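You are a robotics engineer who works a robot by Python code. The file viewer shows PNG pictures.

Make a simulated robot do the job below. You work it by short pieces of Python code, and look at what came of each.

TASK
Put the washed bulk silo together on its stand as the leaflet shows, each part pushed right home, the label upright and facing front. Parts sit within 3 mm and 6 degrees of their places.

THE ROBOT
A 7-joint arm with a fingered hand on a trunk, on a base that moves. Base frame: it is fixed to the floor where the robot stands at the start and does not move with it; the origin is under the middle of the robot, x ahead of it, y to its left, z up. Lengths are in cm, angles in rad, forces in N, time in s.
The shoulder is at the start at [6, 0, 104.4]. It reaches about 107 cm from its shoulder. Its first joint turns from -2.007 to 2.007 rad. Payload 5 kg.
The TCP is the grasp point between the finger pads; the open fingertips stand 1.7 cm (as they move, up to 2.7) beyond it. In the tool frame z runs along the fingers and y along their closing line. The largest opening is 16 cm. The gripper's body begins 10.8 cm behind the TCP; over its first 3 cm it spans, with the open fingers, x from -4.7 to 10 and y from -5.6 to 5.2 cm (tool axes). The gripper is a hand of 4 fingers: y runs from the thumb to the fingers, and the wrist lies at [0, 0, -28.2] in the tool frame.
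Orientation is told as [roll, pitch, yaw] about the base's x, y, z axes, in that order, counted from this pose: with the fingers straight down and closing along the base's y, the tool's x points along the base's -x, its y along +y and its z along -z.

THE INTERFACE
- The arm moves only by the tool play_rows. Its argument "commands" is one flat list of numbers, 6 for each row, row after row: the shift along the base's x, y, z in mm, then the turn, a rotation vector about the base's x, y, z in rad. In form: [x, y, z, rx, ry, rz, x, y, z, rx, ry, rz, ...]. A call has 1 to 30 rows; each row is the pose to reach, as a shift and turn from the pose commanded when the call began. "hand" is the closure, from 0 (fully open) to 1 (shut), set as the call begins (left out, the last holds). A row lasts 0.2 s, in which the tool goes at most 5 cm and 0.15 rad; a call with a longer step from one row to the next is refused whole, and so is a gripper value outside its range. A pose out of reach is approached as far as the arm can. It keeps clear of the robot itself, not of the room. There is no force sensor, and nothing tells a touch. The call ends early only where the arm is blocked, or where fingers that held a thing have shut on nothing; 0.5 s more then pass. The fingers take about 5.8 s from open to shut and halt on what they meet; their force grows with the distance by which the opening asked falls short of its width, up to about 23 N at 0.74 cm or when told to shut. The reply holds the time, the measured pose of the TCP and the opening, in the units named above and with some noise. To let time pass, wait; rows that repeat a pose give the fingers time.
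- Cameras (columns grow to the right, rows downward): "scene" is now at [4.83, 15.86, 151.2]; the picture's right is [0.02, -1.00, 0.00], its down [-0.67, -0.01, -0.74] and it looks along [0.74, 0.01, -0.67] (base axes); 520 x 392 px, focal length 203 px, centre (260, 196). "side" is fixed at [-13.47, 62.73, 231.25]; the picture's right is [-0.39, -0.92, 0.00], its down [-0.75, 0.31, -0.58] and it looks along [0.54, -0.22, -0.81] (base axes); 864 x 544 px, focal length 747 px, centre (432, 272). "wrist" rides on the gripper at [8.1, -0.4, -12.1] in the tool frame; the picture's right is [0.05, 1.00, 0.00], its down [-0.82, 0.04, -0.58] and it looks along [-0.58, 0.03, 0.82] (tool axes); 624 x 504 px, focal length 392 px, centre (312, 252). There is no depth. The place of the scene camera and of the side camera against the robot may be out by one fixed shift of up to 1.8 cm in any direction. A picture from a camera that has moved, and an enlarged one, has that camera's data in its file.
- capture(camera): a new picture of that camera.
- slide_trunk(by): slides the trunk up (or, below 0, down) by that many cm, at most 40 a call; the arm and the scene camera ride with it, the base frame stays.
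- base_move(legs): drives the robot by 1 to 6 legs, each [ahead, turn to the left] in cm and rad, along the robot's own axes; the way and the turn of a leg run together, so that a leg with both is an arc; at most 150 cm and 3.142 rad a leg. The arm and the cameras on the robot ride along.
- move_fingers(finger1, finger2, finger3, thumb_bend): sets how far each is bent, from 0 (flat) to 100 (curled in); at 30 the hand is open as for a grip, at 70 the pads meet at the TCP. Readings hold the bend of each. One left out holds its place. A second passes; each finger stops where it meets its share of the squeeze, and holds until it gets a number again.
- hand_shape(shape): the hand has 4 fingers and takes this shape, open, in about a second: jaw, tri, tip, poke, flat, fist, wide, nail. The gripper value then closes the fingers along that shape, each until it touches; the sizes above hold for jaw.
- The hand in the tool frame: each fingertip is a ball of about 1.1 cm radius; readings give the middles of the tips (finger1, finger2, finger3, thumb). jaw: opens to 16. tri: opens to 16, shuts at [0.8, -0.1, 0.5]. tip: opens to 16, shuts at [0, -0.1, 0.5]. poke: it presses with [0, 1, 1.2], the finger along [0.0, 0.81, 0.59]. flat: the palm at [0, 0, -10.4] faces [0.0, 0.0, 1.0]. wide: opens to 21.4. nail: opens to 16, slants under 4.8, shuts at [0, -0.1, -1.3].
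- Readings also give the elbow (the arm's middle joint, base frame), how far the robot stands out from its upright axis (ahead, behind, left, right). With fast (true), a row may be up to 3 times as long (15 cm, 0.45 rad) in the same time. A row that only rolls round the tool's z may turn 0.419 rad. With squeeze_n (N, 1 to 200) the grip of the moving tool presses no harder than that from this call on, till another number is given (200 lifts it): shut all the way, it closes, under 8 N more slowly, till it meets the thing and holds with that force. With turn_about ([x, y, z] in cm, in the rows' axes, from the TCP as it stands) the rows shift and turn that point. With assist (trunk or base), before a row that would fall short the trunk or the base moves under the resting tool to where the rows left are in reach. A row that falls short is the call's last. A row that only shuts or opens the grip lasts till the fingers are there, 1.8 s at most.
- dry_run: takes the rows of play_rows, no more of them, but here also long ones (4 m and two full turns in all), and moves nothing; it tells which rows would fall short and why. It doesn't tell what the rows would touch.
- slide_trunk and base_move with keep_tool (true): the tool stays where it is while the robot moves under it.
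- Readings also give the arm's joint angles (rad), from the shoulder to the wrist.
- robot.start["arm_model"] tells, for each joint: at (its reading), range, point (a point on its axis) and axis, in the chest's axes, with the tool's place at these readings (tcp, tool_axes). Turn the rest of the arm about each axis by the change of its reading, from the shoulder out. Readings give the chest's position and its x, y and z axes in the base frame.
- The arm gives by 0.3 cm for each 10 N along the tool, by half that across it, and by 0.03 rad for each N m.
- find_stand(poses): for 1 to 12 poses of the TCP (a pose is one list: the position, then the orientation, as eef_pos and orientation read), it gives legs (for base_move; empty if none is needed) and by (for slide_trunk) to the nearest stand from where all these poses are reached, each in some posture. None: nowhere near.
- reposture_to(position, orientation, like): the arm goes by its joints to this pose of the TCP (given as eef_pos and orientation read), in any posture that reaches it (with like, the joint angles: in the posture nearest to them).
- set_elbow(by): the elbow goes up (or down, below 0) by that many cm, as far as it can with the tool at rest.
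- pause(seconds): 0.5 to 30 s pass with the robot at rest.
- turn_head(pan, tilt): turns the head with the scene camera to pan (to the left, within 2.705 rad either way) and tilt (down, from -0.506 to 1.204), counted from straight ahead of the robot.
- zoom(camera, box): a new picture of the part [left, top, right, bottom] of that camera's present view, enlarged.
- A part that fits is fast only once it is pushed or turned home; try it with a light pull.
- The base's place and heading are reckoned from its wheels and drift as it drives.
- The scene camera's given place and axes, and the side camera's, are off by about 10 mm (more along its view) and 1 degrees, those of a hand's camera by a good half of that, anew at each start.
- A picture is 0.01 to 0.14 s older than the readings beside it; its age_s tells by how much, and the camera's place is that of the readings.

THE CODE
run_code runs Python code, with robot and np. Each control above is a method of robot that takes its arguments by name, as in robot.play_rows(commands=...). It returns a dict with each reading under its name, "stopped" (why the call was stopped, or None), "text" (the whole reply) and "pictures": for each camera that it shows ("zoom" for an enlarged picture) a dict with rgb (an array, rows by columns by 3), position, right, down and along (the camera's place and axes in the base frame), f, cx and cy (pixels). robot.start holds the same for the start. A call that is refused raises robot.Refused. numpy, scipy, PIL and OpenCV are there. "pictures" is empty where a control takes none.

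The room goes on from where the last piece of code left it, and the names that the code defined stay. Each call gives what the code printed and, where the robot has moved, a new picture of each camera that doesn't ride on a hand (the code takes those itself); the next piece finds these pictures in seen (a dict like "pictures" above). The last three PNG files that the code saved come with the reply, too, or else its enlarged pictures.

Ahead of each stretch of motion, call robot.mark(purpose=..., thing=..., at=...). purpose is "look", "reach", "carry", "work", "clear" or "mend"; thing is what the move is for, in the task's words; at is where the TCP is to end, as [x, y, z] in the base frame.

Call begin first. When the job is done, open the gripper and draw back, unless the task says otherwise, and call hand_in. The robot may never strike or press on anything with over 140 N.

Request:
begin()

```text
The code runs in /workdir/runs/start0.
clock: 0.0
eef_pos: [52.42, -26.66, 106.12]
orientation: [0.004, -0.003, 0.0]
opening: 15.98
shape: jaw
bend: [30.0, 30.0, 30.0, 30.0]
fingertips: [[3.04, 9.01, 0.7], [0.06, 9.01, 0.7], [-3.05, 9.06, 0.72], [0.04, -9.18, 0.41]]
joint angles: [0.593, 0.283, 0.091, 1.548, -0.485, 1.564, -2.532]
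elbow: [18.22, -7.86, 140.49]
trunk travel left (down, up): [-65.3, 33.7]
robot x, y, heading: [-0.18, -0.1, -0.001]
stands out: [59.1, 30.2, 34.5, 37.4]
chest position: [-0.02, 0.03, 104.33]
chest axes: [[1.0, 0.0, 0.0], [0.0, 1.0, 0.0], [0.0, 0.0, 1.0]]
head pan, tilt: [0.019, 0.733]
at 0 s; pictures: scene, side
```

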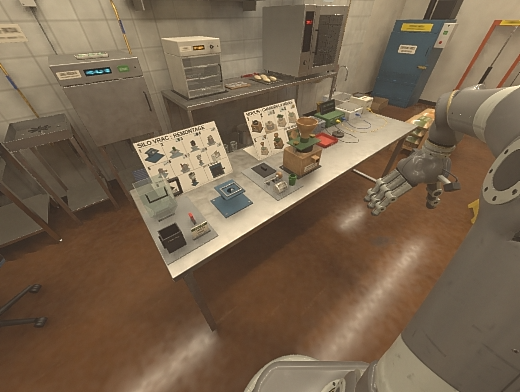

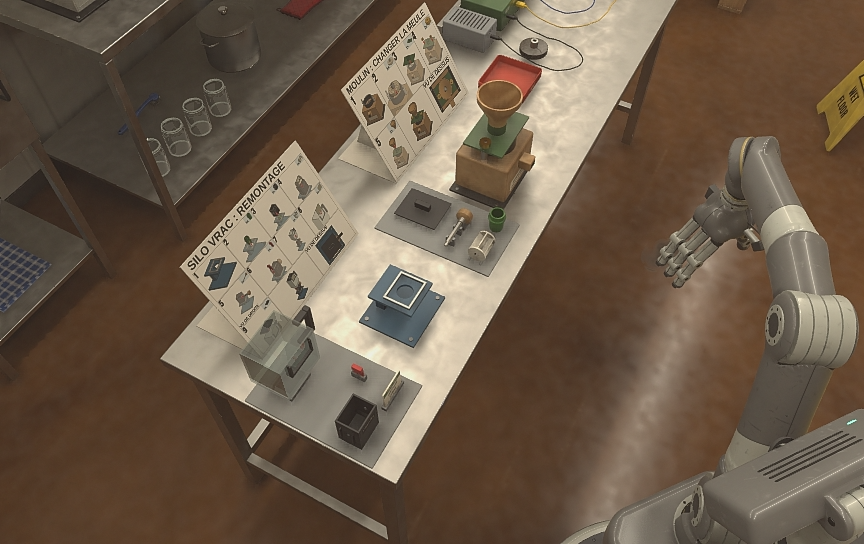

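```python
from PIL import Image
def Z(cam,box,name=None):
    r=robot.zoom(camera=cam,box=box)
    p=r['pictures']['zoom']
    if name: Image.fromarray(p['rgb']).save(name+'.png')
    return p
a=Z('side',[175,135,365,350],'a')
b=Z('scene',[125,115,240,200],'b')
print(a['rgb'].shape,b['rgb'].shape)
print({k:v for k,v in a.items() if k!='rgb'})
print(robot.start['arm_model'])
```

```text
(544, 864, 3) (392, 520, 3)
{'position': array([-13.47,  62.73, 231.25]), 'right': array([-0.385 , -0.9229,  0.    ]), 'down': array([-0.7517,  0.3135, -0.5802]), 'along': array([ 0.5355, -0.2234, -0.8144]), 'f': 1890.9, 'cx': 841.9, 'cy': 346.6, 'age_s': 0.083}
{'at': [0.59428, 0.28205, 0.09076, 1.54723, -0.48607, 1.56451, -2.53282], 'range': [[-1.95477, 1.95477], [-0.31416, 2.70526], [-2.56563, 2.56563], [0.03491, 2.56563], [-2.86234, 2.86234], [-2.86234, 2.86234], [-3.00197, 3.00197]], 'point': [[6.0, 0.0, -9.99], [5.99, 0.0, 0.01], [8.67, -1.8, 11.15], [18.25, -7.84, 36.07], [29.75, -14.25, 36.69], [52.44, -26.66, 29.89], [52.44, -26.65, 22.89]], 'axis': [[0.0, 0.0, -1.0], [0.5599, 0.8286, 0.0], [0.2305, -0.1558, 0.9605], [0.4855, 0.8739, 0.0252], [0.8485, -0.4641, -0.2544], [0.7109, 0.4956, -0.499], [0.001, 0.0009, -1.0]], 'slides': [False, False, False, False, False, False, False], 'tcp': [52.46, -26.64, 1.72], 'tool_axes': [[-1.0, 0.0001, -0.001], [0.0001, 1.0, 0.0009], [0.001, 0.0009, -1.0]]}
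at 0 s; pictures: a.png, b.png
```

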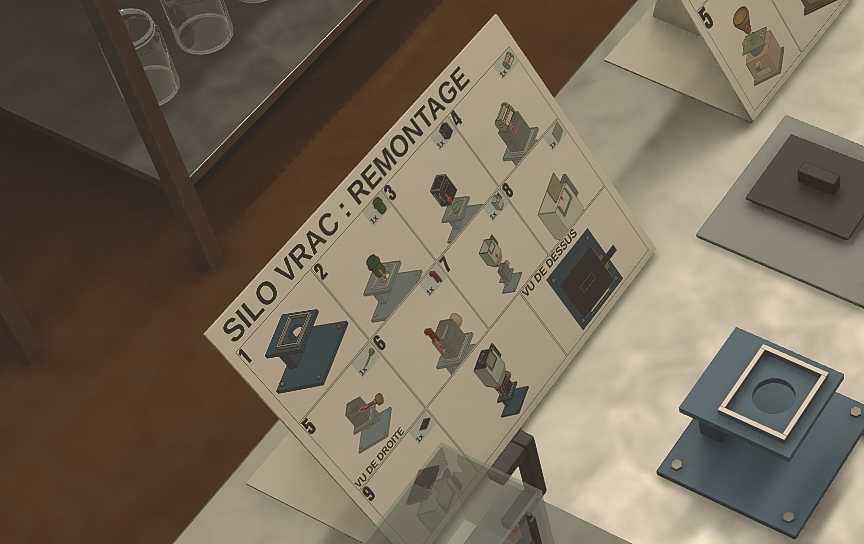

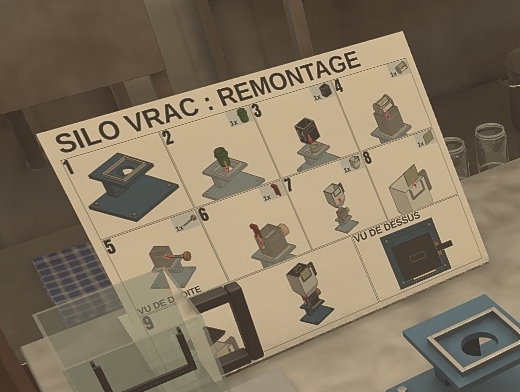

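```python
import cv2
S0=robot.start['pictures']['side']; C0=robot.start['pictures']['scene']
print({k:v for k,v in S0.items() if k!='rgb'},{k:v for k,v in C0.items() if k!='rgb'})
def proj(p,X):
    X=np.asarray(X,float); d=X-p['position']
    z=d@p['along']
    return np.stack([p['cx']+p['f']*(d@p['right'])/z, p['cy']+p['f']*(d@p['down'])/z],-1)
def ray(p,uv):
    u,v=uv
    d=p['along']+(u-p['cx'])/p['f']*p['right']+(v-p['cy'])/p['f']*p['down']
    return np.array(p['position'],float),d/np.linalg.norm(d)
def onz(p,uv,z):
    o,d=ray(p,uv); return o+d*(z-o[2])/d[2]
def tri(*obs):
    A=np.zeros((3,3));B=np.zeros(3);rs=[]
    for p,uv in obs:
        o,d=ray(p,uv);M=np.eye(3)-np.outer(d,d);A+=M;B+=M@o;rs.append((o,M))
    X=np.linalg.solve(A,B)
    return X,[round(float(np.linalg.norm(M@(X-o))),2) for o,M in rs]
def mosaic(cam,box,k=6):
    base=robot.capture(camera=cam)['pictures'][cam]
    H,W=base['rgb'].shape[:2]
    w,h=W/k,H/k
    l,t,r,b=box
    out=np.zeros((int((b-t)*k),int((r-l)*k),3),np.uint8)
    P=dict(base);P['f']=base['f']*k;P['cx']=(base['cx']-l)*k;P['cy']=(base['cy']-t)*k
    nx=int(np.ceil((r-l)/(w-2)));ny=int(np.ceil((b-t)/(h-2)))
    for i in range(nx):
        for j in range(ny):
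            x0=min(max(l+i*(w-2),0),W-w);y0=min(max(t+j*(h-2),0),H-h)
            z=robot.zoom(camera=cam,box=[x0,y0,x0+w,y0+h])['pictures']['zoom']
            s=P['f']/z['f']
            M=np.array([[s,0,P['cx']-s*z['cx']],[0,s,P['cy']-s*z['cy']]])
            im=cv2.warpAffine(z['rgb'],M,(out.shape[1],out.shape[0]),flags=cv2.INTER_CUBIC,borderMode=cv2.BORDER_REPLICATE)
            m=cv2.warpAffine(np.ones(z['rgb'].shape[:2],np.uint8),M,(out.shape[1],out.shape[0]),flags=cv2.INTER_NEAREST)>0
            out[m]=im[m]
    P['rgb']=out
    return P
def save(p,n):
    Image.fromarray(p['rgb'] if isinstance(p,dict) else p).save(n+'.png')
L=mosaic('side',[175,135,365,385])
# corners in a
cs=np.array([[204,334],[498,14],[656,254]])
def a2L(uv): return (np.array(uv)-[a['cx'],a['cy']])*L['f']/a['f']+[L['cx'],L['cy']]
src=a2L(cs).astype(np.float32)
M=cv2.getAffineTransform(src,np.float32([[0,0],[1800,0],[1800,1300]]))
R=cv2.warpAffine(L['rgb'],M,(1900,1400),flags=cv2.INTER_CUBIC)
save(R[150:950,0:1000],'a');save(R[150:950,900:1900],'b');save(R[850:1400,:1900],'c')
```

```text
{'position': array([-13.47,  62.73, 231.25]), 'right': array([-0.385 , -0.9229,  0.    ]), 'down': array([-0.7517,  0.3135, -0.5802]), 'along': array([ 0.5355, -0.2234, -0.8144]), 'f': 747.3, 'cx': 432.0, 'cy': 272.0, 'age_s': 0.083} {'position': array([  4.83,  15.86, 151.2 ]), 'right': array([ 0.0194, -0.9998,  0.    ]), 'down': array([-0.6688, -0.013 , -0.7433]), 'along': array([ 0.7432,  0.0144, -0.6689]), 'f': 202.6, 'cx': 260.0, 'cy': 196.0, 'age_s': 0.042}
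at 0 s; pictures: a.png, b.png, c.png
```

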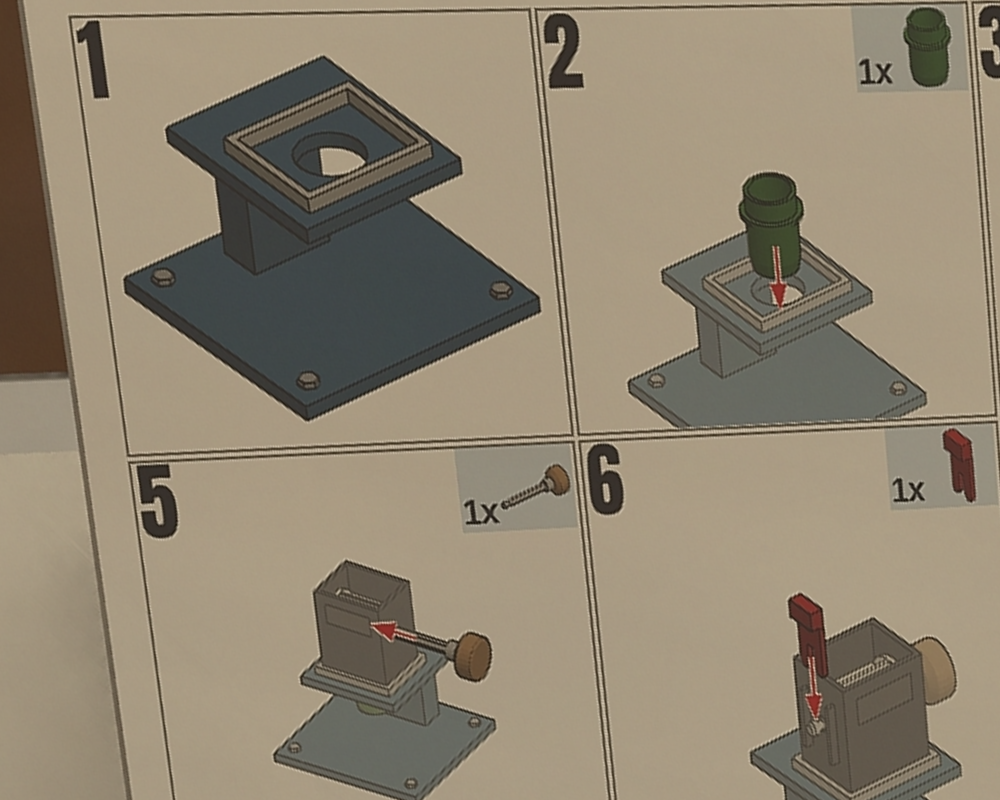

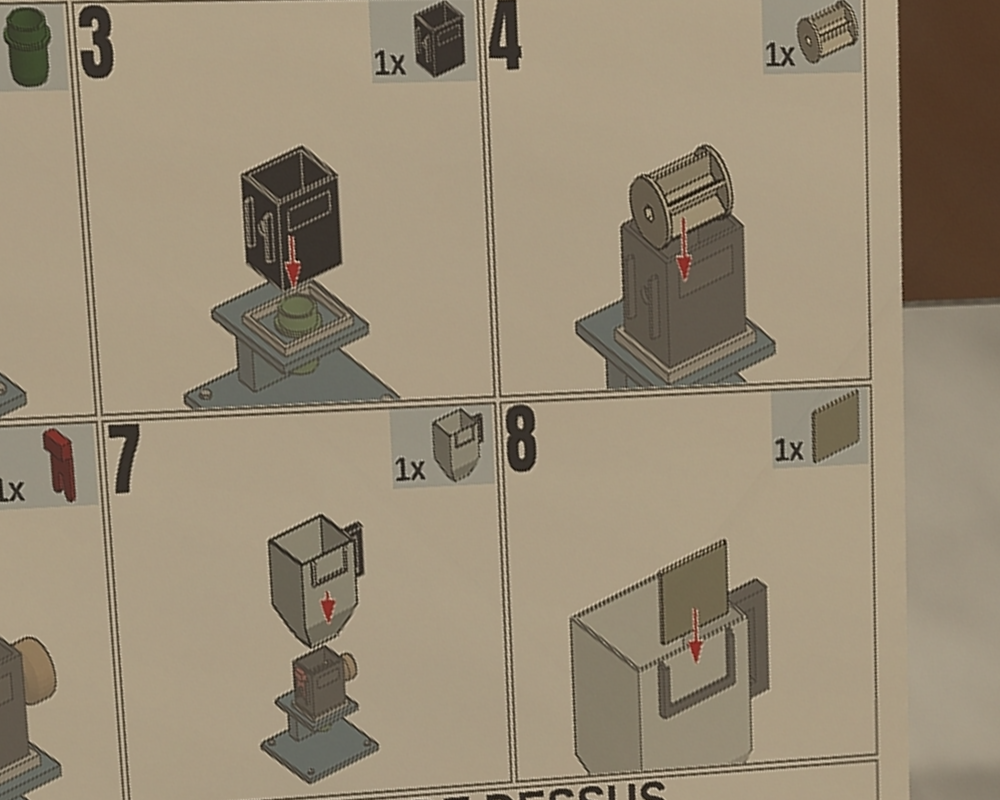

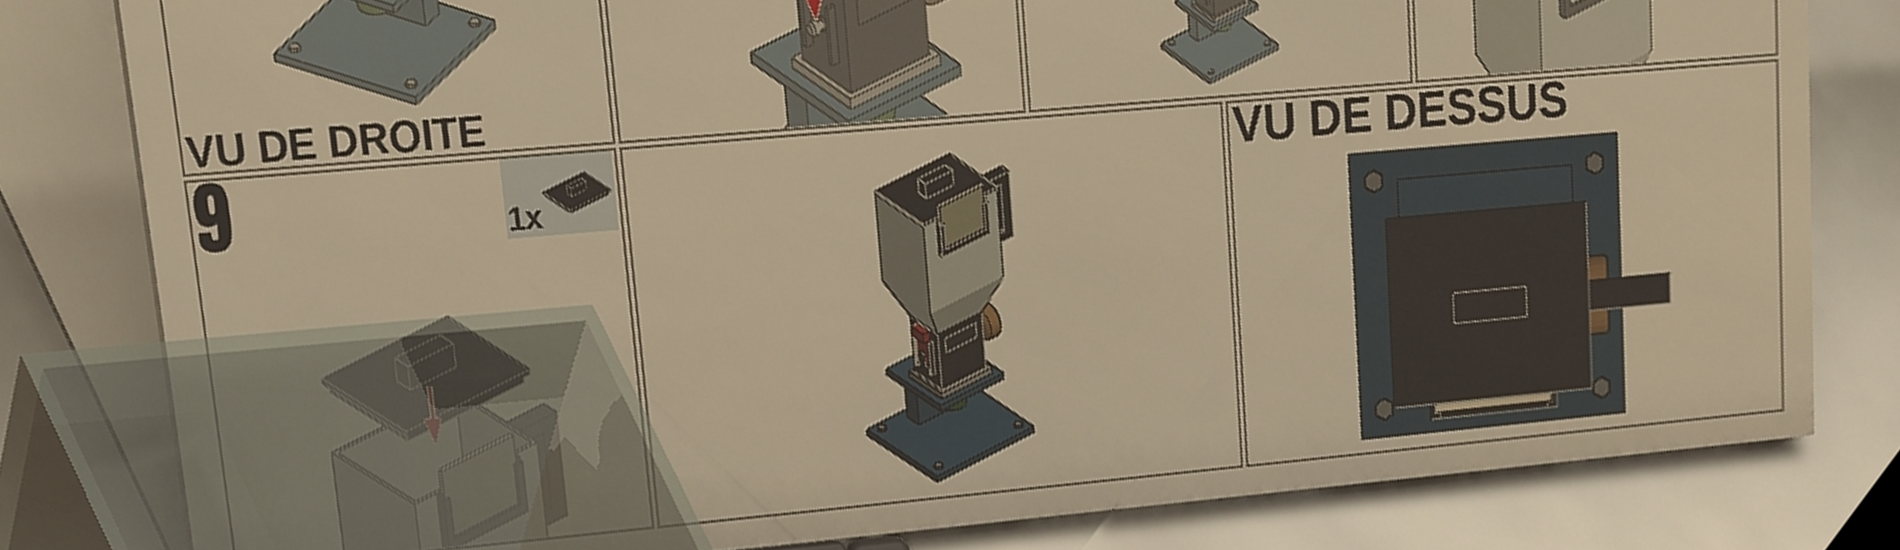

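```python
SA=mosaic('side',[230,295,430,475]);save(SA,'a')
SB=mosaic('side',[350,255,455,355]);save(SB,'b')
SC=mosaic('side',[365,170,545,285]);save(SC,'c')
```

```text
at 0 s; pictures: a.png, b.png, c.png
```

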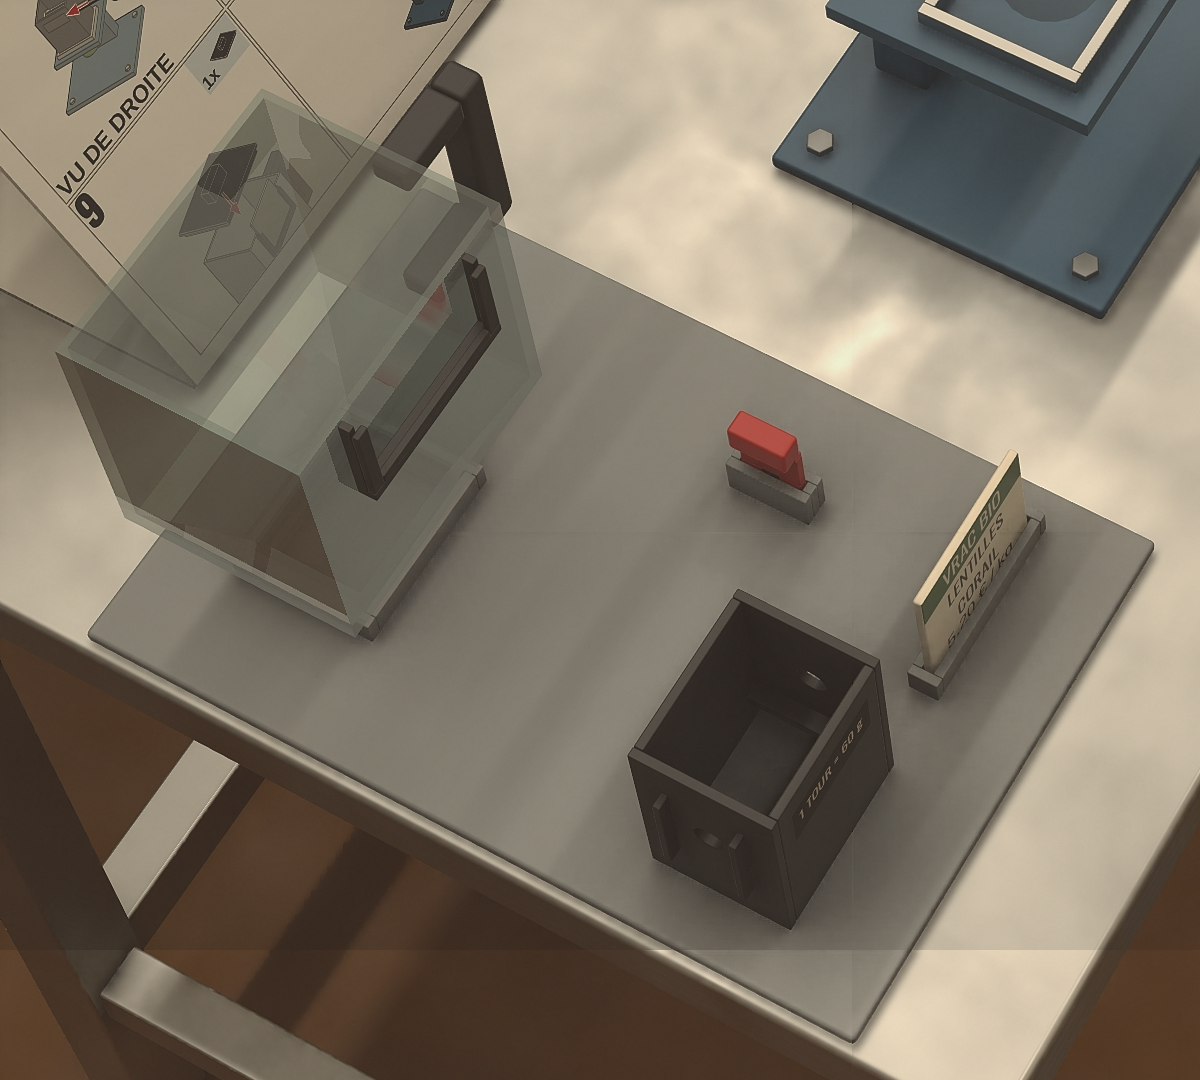

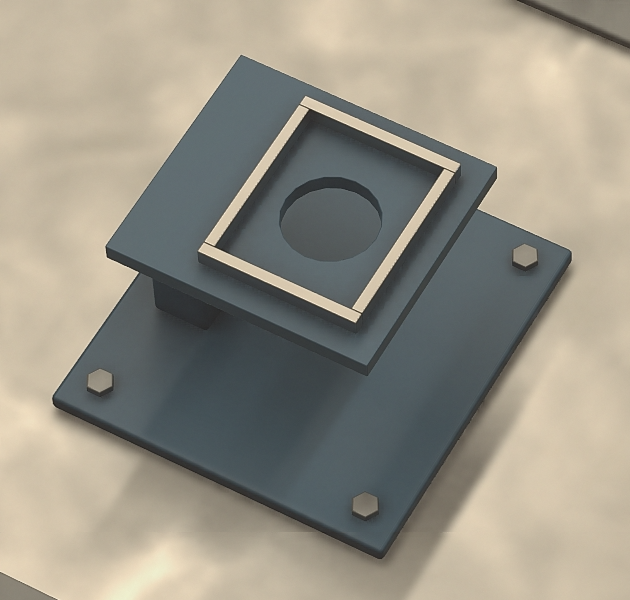

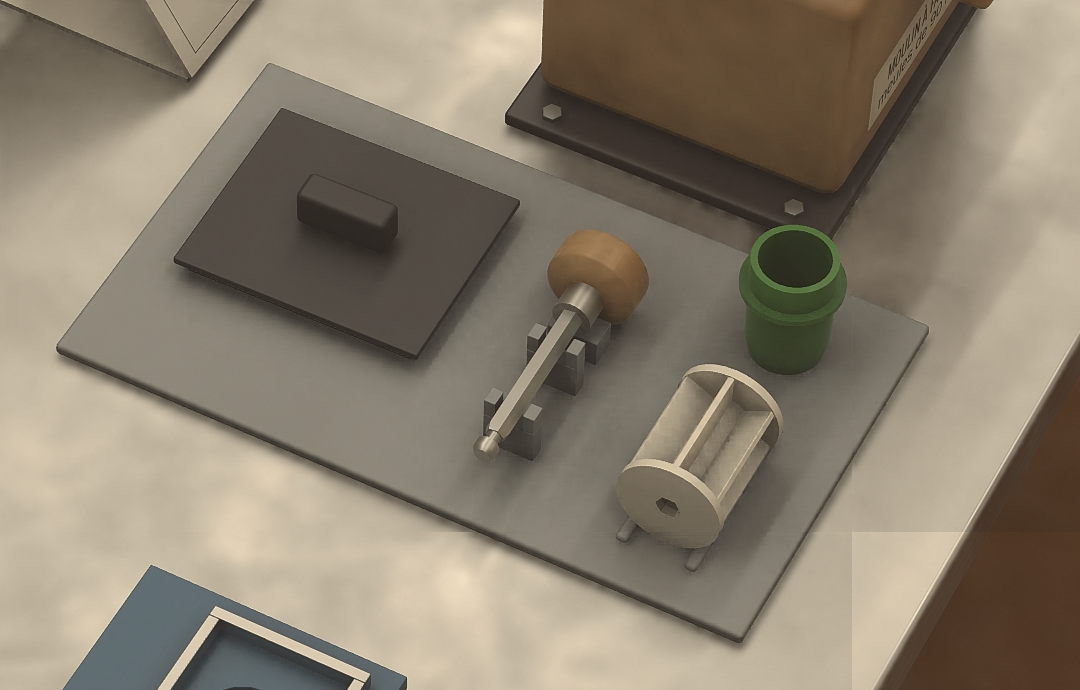

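```python
CA=mosaic('scene',[120,165,230,285],k=10);save(CA,'a')
CB=mosaic('scene',[200,140,330,225],k=10);save(CB,'b')
```

```text
at 0 s; pictures: a.png, b.png
```

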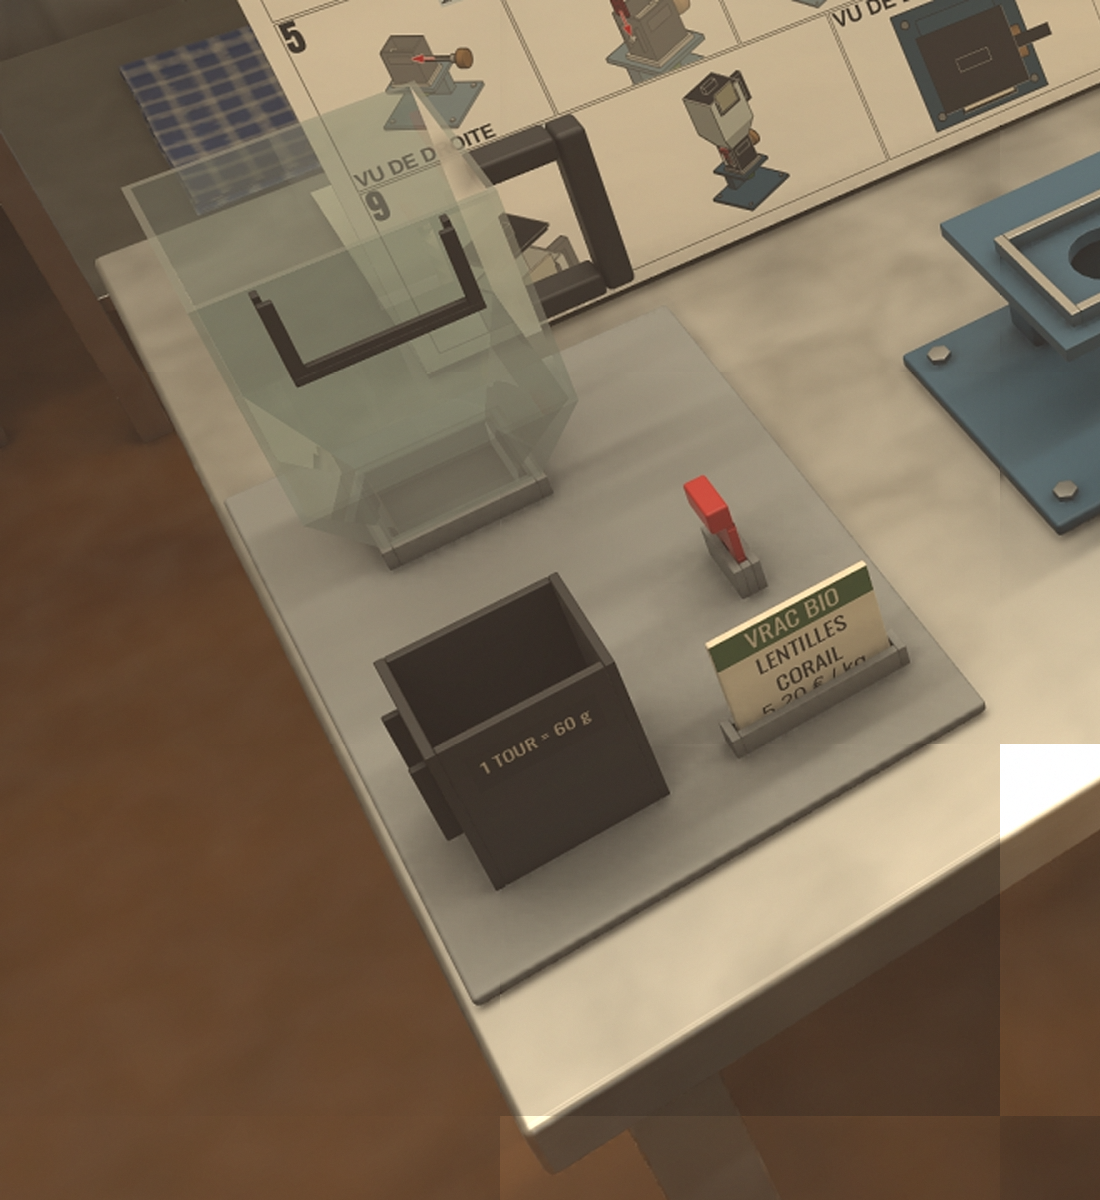

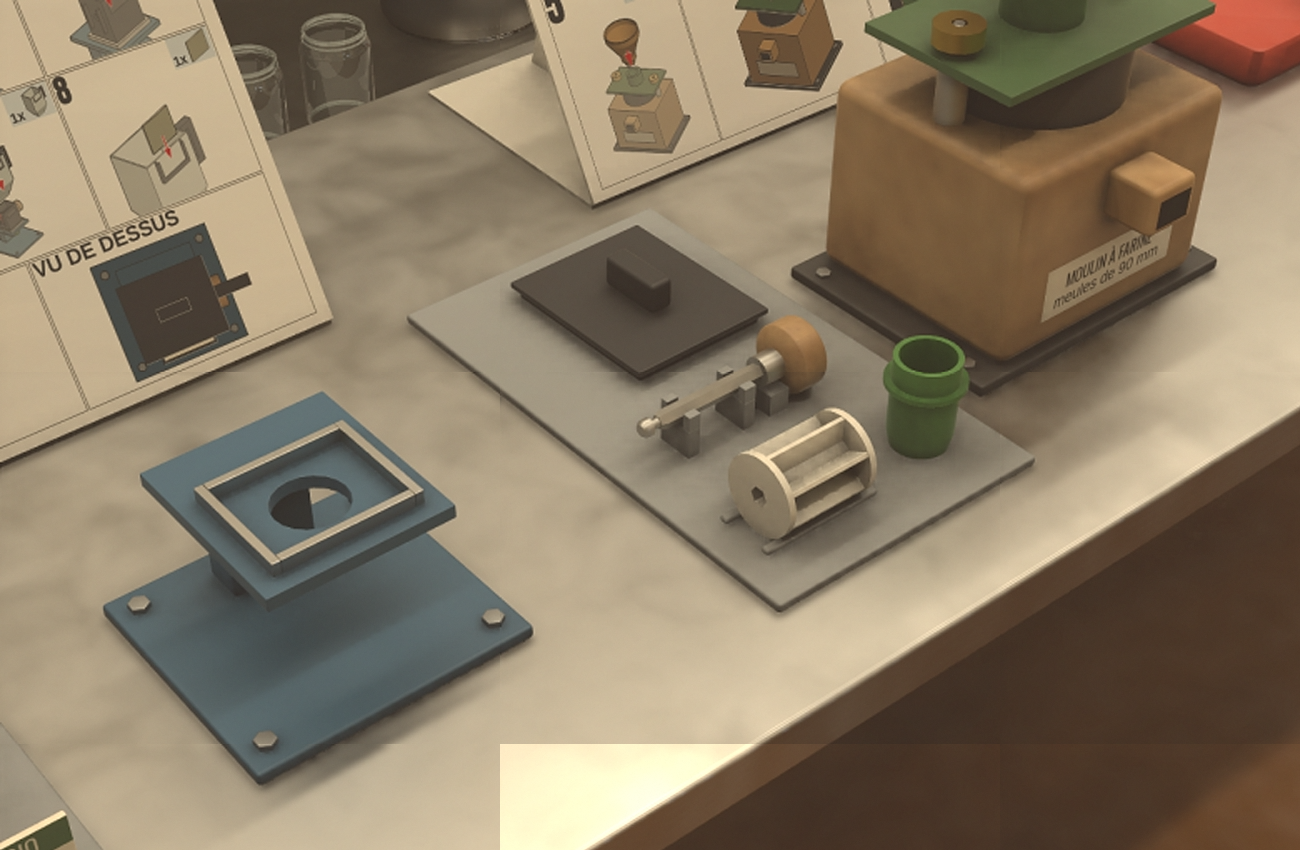

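```python
np.set_printoptions(precision=2,suppress=True,linewidth=150)
F={
'plBR':((SB,(241,55)),(CB,(323,392))),'plFR':((SB,(497,167)),(CB,(456,507))),'plFL':((SB,(368,366)),(CB,(267,600))),'plBL':((SB,(106,247)),(CB,(140,474))),
'rimBR':((SB,(305,96)),(CB,(342,421))),'rimFR':((SB,(460,165)),(CB,(424,494))),'rimFL':((SB,(357,322)),(CB,(276,566))),'rimBL':((SB,(198,251)),(CB,(195,488))),
'boltBL':((SB,(100,380)),(CB,(139,603))),'boltFL':((SB,(365,504)),(CB,(265,738))),'boltFR':((SB,(525,255)),(CB,(493,616))),
'mrBL':((SC,(57,348)),(CB,(408,318))),'mrBR':((SC,(271,64)),(CB,(650,210))),'mrFR':((SC,(928,327)),(CB,(1034,459))),'mrFL':((SC,(741,638)),(CB,(779,607))),
'mlBL':((SA,(89,634)),(CA,(224,499))),'mlFL':((SA,(854,1040)),(CA,(478,1001))),'mlFR':((SA,(1153,544)),(CA,(985,705))),
'hBL':((SA,(629,754)),(CA,(374,662))),'hBR':((SA,(738,589)),(CA,(557,573))),'hFR':((SA,(880,661)),(CA,(614,661))),'hFL':((SA,(777,827)),(CA,(427,759))),
'hFLb':((SA,(791,928)),(CA,(498,889))),'hFRb':((SA,(893,767)),(CA,(669,794))),
'labL':((SA,(917,603)),(CA,(708,646))),'labR':((SA,(1015,453)),(CA,(865,564))),
'hopBL':((SA,(56,352)),(CA,(121,187))),'hopBR':((SA,(263,89)),(CA,(414,85))),'hopFR':((SA,(500,208)),(CA,(497,187))),'hopFL':((SA,(298,475)),(CA,(189,313))),
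'clip':((SA,(762,436)),(CA,(705,497))),
'lidBL':((SC,(174,260)),(CB,(511,285))),'lidBR':((SC,(282,108)),(CB,(637,225))),'lidFR':((SC,(520,201)),(CB,(768,310))),'lidFL':((SC,(417,355)),(CB,(641,375))),
'spout':((SC,(795,258)),(CB,(929,355))),'rotL':((SC,(667,506)),(CB,(758,495))),'axtip':((SC,(486,447)),(CB,(647,426))),
}
P0={}
for k,v in F.items():
    P0[k],e=tri(*v);print(k,P0[k],e)
```

```text
plBR [86.36 31.66 88.75] [0.27, 0.27]
plFR [77.7  24.33 88.57] [0.32, 0.32]
plFL [71.2  32.36 88.5 ] [0.26, 0.26]
plBL [79.88 39.69 88.65] [0.2, 0.2]
rimBR [83.   30.24 89.55] [0.27, 0.27]
rimFR [77.9  25.81 89.21] [0.29, 0.29]
rimFL [72.84 32.13 89.08] [0.28, 0.28]
rimBL [77.89 36.62 89.44] [0.25, 0.25]
boltBL [79.18 40.8  80.75] [0.18, 0.18]
boltFL [70.06 33.15 80.59] [0.25, 0.25]
boltFR [78.19 22.89 80.94] [0.36, 0.36]
mrBL [104.44  29.51  80.6 ] [0.28, 0.28]
mrBR [115.58  15.08  81.3 ] [0.32, 0.32]
mrFR [90.47 -5.56 81.51] [0.55, 0.55]
mrFL [79.33  8.62 80.67] [0.49, 0.49]
mlBL [69.44 72.98 80.14] [0.14, 0.14]
mlFL [44.45 52.16 79.17] [0.08, 0.08]
mlFR [58.49 35.08 79.22] [0.17, 0.17]
hBL [53.29 56.47 88.67] [0.09, 0.09]
hBR [57.89 50.95 88.56] [0.0, 0.0]
hFR [53.44 47.28 88.56] [0.05, 0.05]
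hFL [48.81 52.69 88.74] [0.09, 0.09]
hFLb [49.01 52.85 79.67] [0.06, 0.06]
hFRb [53.52 47.33 79.62] [0.05, 0.05]
labL [56.28 45.   85.97] [0.06, 0.06]
labR [60.57 39.57 86.06] [0.16, 0.16]
hopBL [69.78 70.14 98.81] [0.12, 0.12]
hopBR [77.4  60.87 98.65] [0.11, 0.11]
hopFR [69.66 54.54 98.88] [0.14, 0.14]
hopFL [62.31 63.9  98.6 ] [0.1, 0.1]
clip [65.18 47.78 85.14] [0.08, 0.08]
lidBL [106.04  23.4   81.94] [0.31, 0.31]
lidBR [112.02  15.92  82.42] [0.35, 0.35]
lidFR [103.07   8.24  82.35] [0.42, 0.42]
lidFL [97.23 15.62 81.87] [0.39, 0.39]
spout [91.91  0.58 87.33] [0.52, 0.52]
rotL [84.77  9.62 83.5 ] [0.48, 0.48]
axtip [90.46 15.33 83.47] [0.44, 0.44]
at 0 s; pictures: none, as the robot has not moved
```

```python
from scipy.spatial.transform import Rotation as Rot
from scipy.optimize import least_squares
O=np.mean([P0[k] for k in['rimBR','rimFR','rimFL','rimBL']],0);O[2]=0
for a_,b_ in [('mrFL','mrBL'),('mrFR','mrBR'),('mlFL','mlBL'),('plFL','plBL'),('boltFL','boltBL')]:
    d=P0[b_]-P0[a_];print(a_,np.arctan2(d[1],d[0]),np.linalg.norm(d))
TH=0.695
def Rz(t): return Rot.from_euler('z',t).as_matrix()
def toT(X): return (np.asarray(X)-O)@Rz(TH)
def fromT(X): return np.asarray(X)@Rz(TH).T+O
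for k in P0: print(k,toT(P0[k]))
print('table corner',toT(tri((S0,(398,484)),(CA,(530,1133)))[0]))
print('mill funnel',toT(tri((S0,(499,97)),(C0,(306,122)))[0]))
print('mill plate FL',toT(tri((S0,(498,157)),(CB,(1010,100)))[0]))
print('leaflet TL,TR',toT(tri((a,(204,334)),(b,(37,133)))[0]),toT(tri((a,(498,14)),(b,(403,31)))[0]))
yaw=TH-np.pi/2
poses=[list(fromT(p))+[0,0,yaw] for p in [(-9,-32.5,87),(0,0,91),(-6,31.5,87),(14,29,97),(14,20,97),(-5,0,123),(0,-17,94),(0,-30,84),(11,-29,84)]]
print(robot.find_stand(poses=poses)['text'])
r=robot.capture(camera='wrist');print(r['text']);print(r.keys());save(r['pictures']['wrist'],'a')
```

```text
mrFL 0.6938373290219322 32.65664490878822
mrFR 0.6879810743129479 32.50310241285928
mlFL 0.6946728421193582 32.54113682758243
plFL 0.7014945800901063 11.361059759468295
boltFL 0.697586927030005 11.906062117916829
plBR [ 6.79 -5.06 88.75]
plFR [-4.56 -5.14 88.57]
plFL [-4.41  5.19 88.5 ]
plBL [ 6.95  5.26 88.65]
rimBR [ 3.29 -4.   89.55]
rimFR [-3.45 -4.13 89.21]
rimFL [-3.3   3.96 89.08]
rimBL [ 3.46  4.17 89.44]
boltBL [ 7.12  6.55 80.75]
boltFL [-4.78  6.52 80.59]
boltFR [-5.1  -6.56 80.94]
mrBL [ 19.29 -18.29  80.6 ]
mrBR [ 18.61 -36.51  81.3 ]
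mrFR [-13.89 -36.28  81.51]
mrFL [-13.36 -18.25  80.67]
mlBL [20.25 37.52 80.14]
mlFL [-12.28  37.53  79.17]
mlFR [-12.43  15.42  79.22]
hBL [-2.72 35.17 88.67]
hBR [-2.73 27.99 88.56]
hFR [-8.49 28.02 88.56]
hFL [-8.59 35.14 88.74]
hFLb [-8.33 35.14 79.67]
hFRb [-8.4  28.01 79.62]
labL [-7.77 24.46 85.97]
labR [-7.95 17.53 86.06]
hopBL [18.7  35.12 98.81]
hopBR [18.61 23.12 98.65]
hopFR [ 8.61 23.21 98.88]
hopFL [ 8.96 35.11 98.6 ]
clip [ 0.85 20.89 85.14]
lidBL [ 16.62 -24.    81.94]
lidBR [ 16.41 -33.58  82.42]
lidFR [  4.63 -33.75  82.35]
lidFL [  4.87 -24.34  81.87]
spout [ -8.85 -32.49  87.33]
rotL [ -8.55 -20.97  83.5 ]
axtip [ -0.52 -20.23  83.47]
table corner [-18.69  37.95  79.18]
mill funnel [ -0.51 -47.37 109.79]
mill plate FL [ -4.43 -41.22  97.34]
leaflet TL,TR [ 37.54  27.   106.69] [ 36.42 -14.5  107.1 ]
legs: [[0.0, 0.197], [38.24, 0.0], [0.0, -0.197]]
by: 0.0
taken
dict_keys(['stopped', 'text', 'taken', 'pictures'])
at 0 s; pictures: scene, side, a.png
```

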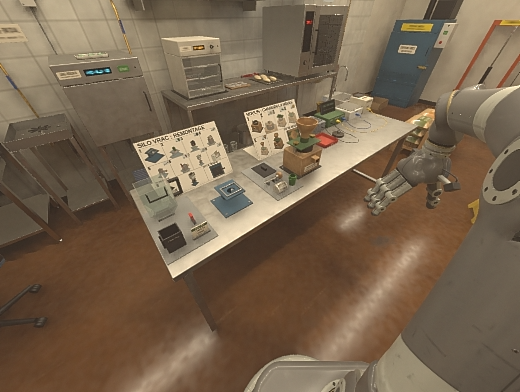

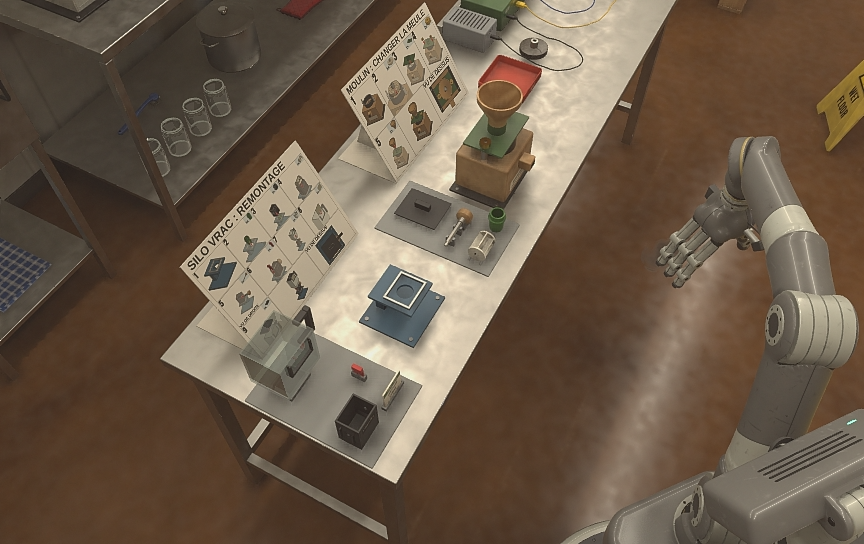

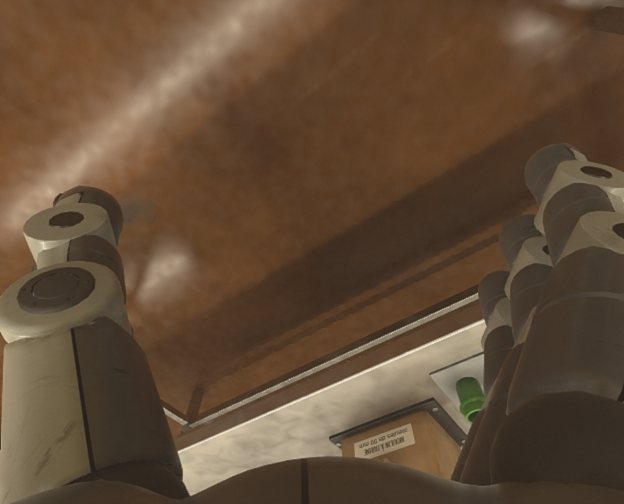

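```python
W0=r['pictures']['wrist'];print({k:v for k,v in W0.items() if k!='rgb'})
AM=robot.start['arm_model']
def fk(q):
    R=np.eye(3);t=np.zeros(3);pts=[]
    for i in range(7):
        p=np.array(AM['point'][i]);ax=np.array(AM['axis'][i]);ax=ax/np.linalg.norm(ax)
        pts.append(R@p+t)
        Ri=Rot.from_rotvec(ax*(q[i]-AM['at'][i])).as_matrix()
        t=t+R@(p-Ri@p);R=R@Ri
    return R@np.array(AM['tcp'])+t,R@np.array(AM['tool_axes']).T,np.array(pts)
RD=np.diag([-1.,1,-1])
def Rtool(rpy): return Rot.from_euler('xyz',rpy).as_matrix()@RD
rng=np.array(AM['range'])
def ik(p,R,q0):
    def f(q):
        a,b,_=fk(q);return np.r_[(a-p),30*Rot.from_matrix(b@R.T).as_rotvec(),0.3*q[2]]
    s=least_squares(f,q0);return s.x,np.linalg.norm(s.fun[:6])
for v0 in(0,-8):
  for p in [(-9,-32.5,87),(0,0,91),(-6,31.5,87),(14,29,97),(14,20,97),(-5,0,123),(0,-17,94),(0,-30,84),(11,-29,84)]:
    q,e=ik(np.array(p)-[-55,v0,104.4],Rtool([0,0,-np.pi/2]),[0,.3,0,1.5,-.5,1.5,-.4]);print(v0,p,q,round(e,2),fk(q)[2][3])
save(mosaic('side',[560,100,864,544],k=3),'a')
```

```text
{'position': array([ 44.38, -27.16, 118.25]), 'right': array([-0.05,  1.  ,  0.  ]), 'down': array([0.82, 0.04, 0.58]), 'along': array([ 0.58,  0.03, -0.82]), 'f': 392.4, 'cx': 312.0, 'cy': 252.0, 'age_s': 0.044}
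0 (-9, -32.5, 87) [ 0.68  0.42 -0.    1.87 -0.26  0.99 -0.95] 0.0 [ 21.05 -12.22  33.71]
0 (0, 0, 91) [-0.    0.31  0.    1.92 -0.29  1.07 -0.29] 0.0 [21.49  0.   35.68]
0 (-6, 31.5, 87) [-0.63  0.46  0.    1.81 -0.27  1.02  0.36] 0.0 [22.64 12.19 32.97]
0 (14, 29, 97) [-0.43  0.78  0.    0.99 -0.49  1.64 -0.06] 0.0 [33.3  12.57 24.68]
0 (14, 20, 97) [-0.31  0.67 -0.    1.18 -0.45  1.54 -0.14] 0.0 [31.95  8.24 27.77]
0 (-5, 0, 123) [ 0.    0.04 -0.    1.42 -0.7   2.07 -0.7 ] 0.0 [11.37  0.   38.52]
0 (0, -17, 94) [ 0.33  0.33 -0.    1.79 -0.33  1.19 -0.66] 0.0 [21.54 -5.38 35.24]
0 (0, -30, 84) [ 0.55  0.59  0.    1.68 -0.27  1.02 -0.82] 0.0 [ 27.14 -12.93  29.97]
0 (11, -29, 84) [ 0.45  0.81  0.    1.29 -0.34  1.23 -0.79] 0.0 [ 33.57 -13.32  23.97]
-8 (-9, -32.5, 87) [ 0.55  0.32 -0.    2.02 -0.25  0.93 -0.8 ] 0.0 [19.69 -8.38 35.43]
-8 (0, 0, 91) [-0.16  0.32  0.    1.9  -0.29  1.08 -0.13] 0.0 [21.79  2.58 35.45]
-8 (-6, 31.5, 87) [-0.74  0.57 -0.    1.62 -0.3   1.11  0.44] 0.0 [23.79 16.34 30.48]
-8 (14, 29, 97) [-0.53  0.94 -0.    0.7  -0.57  1.81 -0.04] 0.0 [34.96 17.01 19.6 ]
-8 (14, 20, 97) [-0.42  0.77  0.    1.01 -0.49  1.63 -0.07] 0.0 [33.12 12.06 25.12]
-8 (-5, 0, 123) [-0.18  0.06  0.    1.4  -0.7   2.08 -0.52] 0.0 [12.02  1.1  38.41]
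-8 (0, -17, 94) [ 0.18  0.29  0.    1.86 -0.32  1.16 -0.5 ] 0.0 [20.53 -2.66 35.98]
-8 (0, -30, 84) [ 0.42  0.51 -0.    1.81 -0.25  0.95 -0.67] 0.0 [26.41 -9.16 31.81]
-8 (11, -29, 84) [ 0.34  0.73  0.    1.43 -0.31  1.15 -0.65] 0.0 [33.06 -9.47 26.27]
at 0 s; pictures: a.png
```

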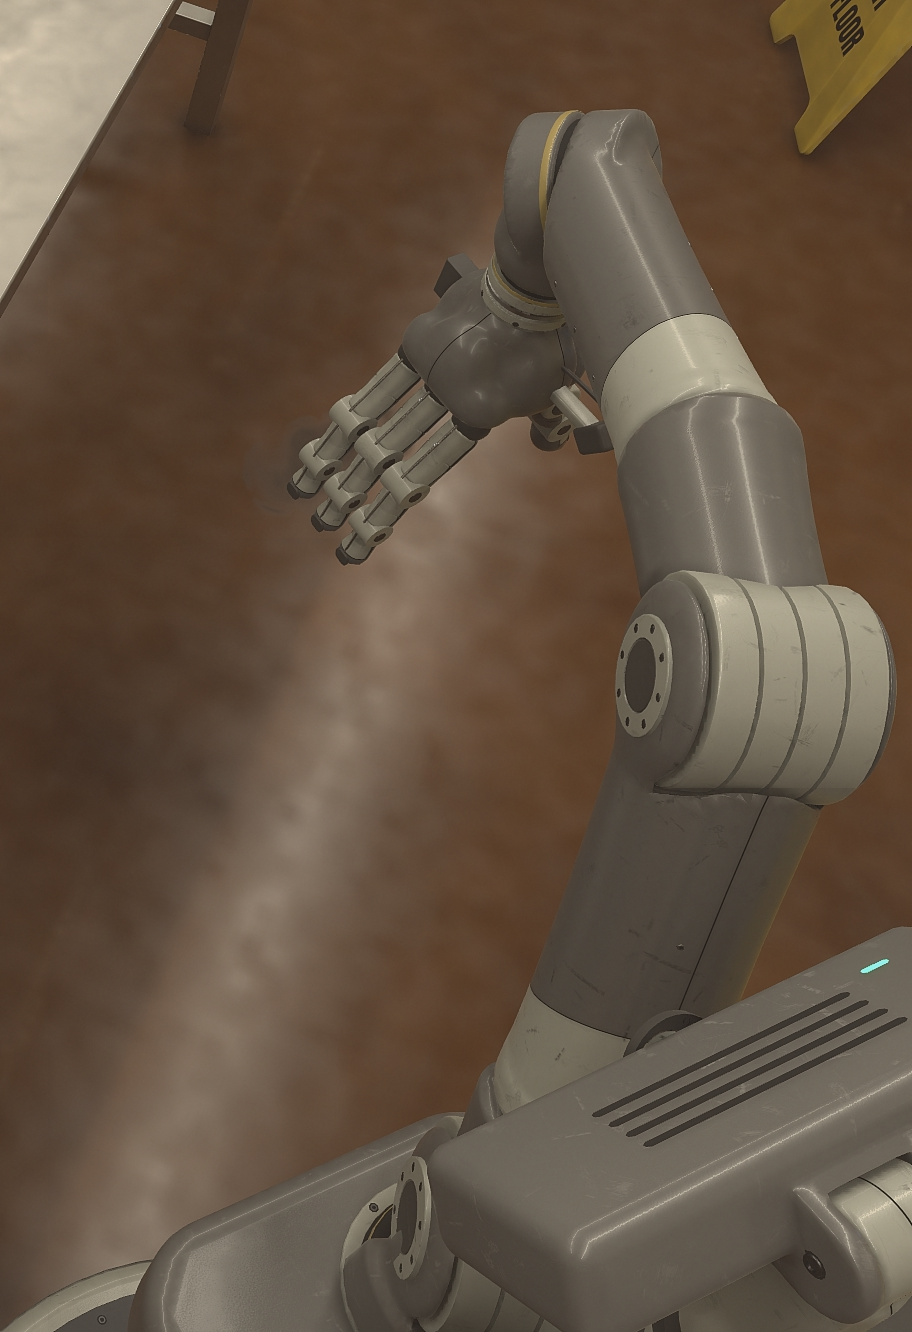

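```python
tgt=fromT([-55,2.5,0]);print(tgt)
d=tgt[:2]-[0,0];ang=np.arctan2(d[1],d[0]);ch=np.linalg.norm(d)
end=tgt+Rz(TH)@np.array([52.4,-26.7,106.1])
robot.mark(purpose='reach',thing='silo parts on the table',at=[float(x) for x in end])
r=robot.base_move(legs=[[float(ch*ang/np.sin(ang)),float(2*ang)],[0,float(TH-2*ang)]])
print(r['text']);print(r.keys())
```

```text
[34.06 -2.1   0.  ]
clock: 4.4
eef_pos: [90.42, 11.12, 105.96]
orientation: [0.001, 0.0, 0.698]
opening: 15.98
shape: jaw
bend: [30.0, 30.0, 30.0, 30.0]
fingertips: [[2.94, 8.98, 0.62], [0.03, 9.01, 0.57], [-3.01, 9.04, 0.59], [0.04, -9.18, 0.41]]
joint angles: [0.595, 0.283, 0.091, 1.548, -0.487, 1.564, -2.532]
elbow: [52.26, 3.57, 140.15]
trunk travel left (down, up): [-65.3, 33.7]
robot x, y, heading: [33.03, -2.35, 0.699]
stands out: [59.1, 30.2, 34.5, 37.5]
chest position: [33.26, -2.06, 104.29]
chest axes: [[0.7658, 0.6431, 0.0], [-0.6431, 0.7658, 0.0002], [0.0001, -0.0001, 1.0]]
head pan, tilt: [0.019, 0.733]
dict_keys(['stopped', 'text', 'clock', 'eef_pos', 'orientation', 'opening', 'shape', 'bend', 'fingertips', 'joint angles', 'elbow', 'trunk travel left (down, up)', 'robot x, y, heading', 'stands out', 'chest position', 'chest axes', 'head pan, tilt', 'pictures'])
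at 4 s; pictures: scene, side
```

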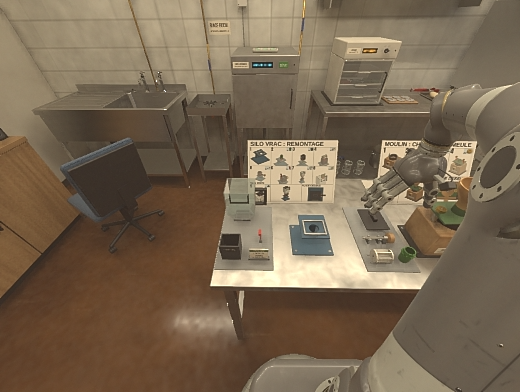

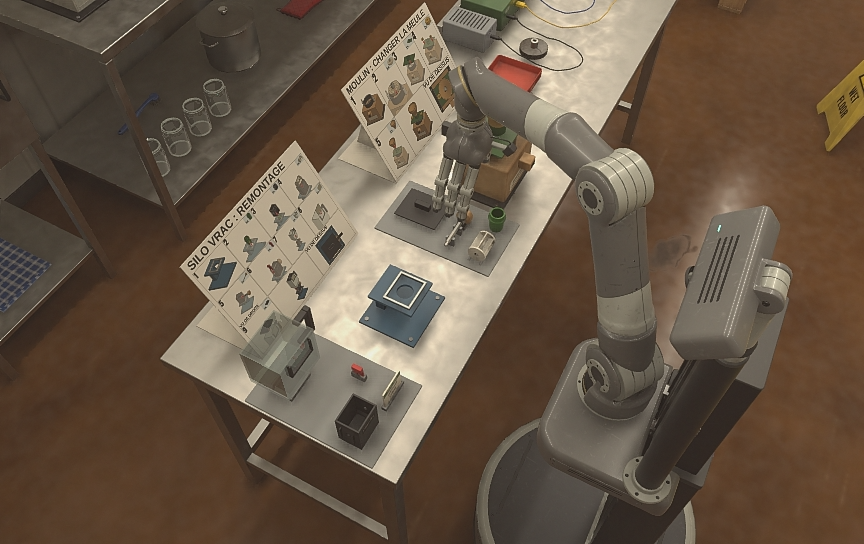

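```python
np.set_printoptions(precision=3,suppress=True,linewidth=170)
r0=r
for cam in('scene','wrist','side'):
  for i in range(4):
    p=robot.capture(camera=cam)['pictures'][cam];print(cam,p['position'],np.round(p['along'],4).tolist(),np.round(p['right'],4).tolist())
W1=mosaic('wrist',[0,0,624,504],k=2);save(W1,'a')
C1A=mosaic('scene',[205,165,345,285],k=8);save(C1A,'b')
C1B=mosaic('scene',[280,190,440,285],k=8);save(C1B,'c')
```

```text
scene [ 26.73  13.17 151.2 ] [0.5598, 0.489, -0.6689] [0.6578, -0.7532, -0.0002]
scene [ 26.73  13.17 151.2 ] [0.5598, 0.489, -0.6689] [0.6578, -0.7532, -0.0002]
scene [ 26.73  13.17 151.2 ] [0.5598, 0.489, -0.6689] [0.6578, -0.7532, -0.0002]
scene [ 26.73  13.17 151.2 ] [0.5598, 0.489, -0.6689] [0.6578, -0.7532, -0.0002]
wrist [ 84.62   5.53 118.3 ] [0.423, 0.3941, -0.8159] [-0.6817, 0.7317, 0.0001]
wrist [ 84.62   5.53 118.3 ] [0.423, 0.3941, -0.8159] [-0.6817, 0.7317, 0.0001]
wrist [ 84.62   5.53 118.3 ] [0.423, 0.3941, -0.8159] [-0.6817, 0.7317, 0.0001]
wrist [ 84.62   5.53 118.3 ] [0.423, 0.3941, -0.8159] [-0.6817, 0.7317, 0.0001]
side [-13.47  62.72 231.25] [0.5355, -0.2234, -0.8144] [-0.385, -0.9229, 0.0]
side [-13.47  62.72 231.25] [0.5355, -0.2234, -0.8144] [-0.385, -0.9229, 0.0]
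side [-13.47  62.72 231.25] [0.5355, -0.2234, -0.8144] [-0.385, -0.9229, 0.0]
side [-13.47  62.72 231.25] [0.5355, -0.2234, -0.8144] [-0.385, -0.9229, 0.0]
at 4 s; pictures: a.png, b.png, c.png
```

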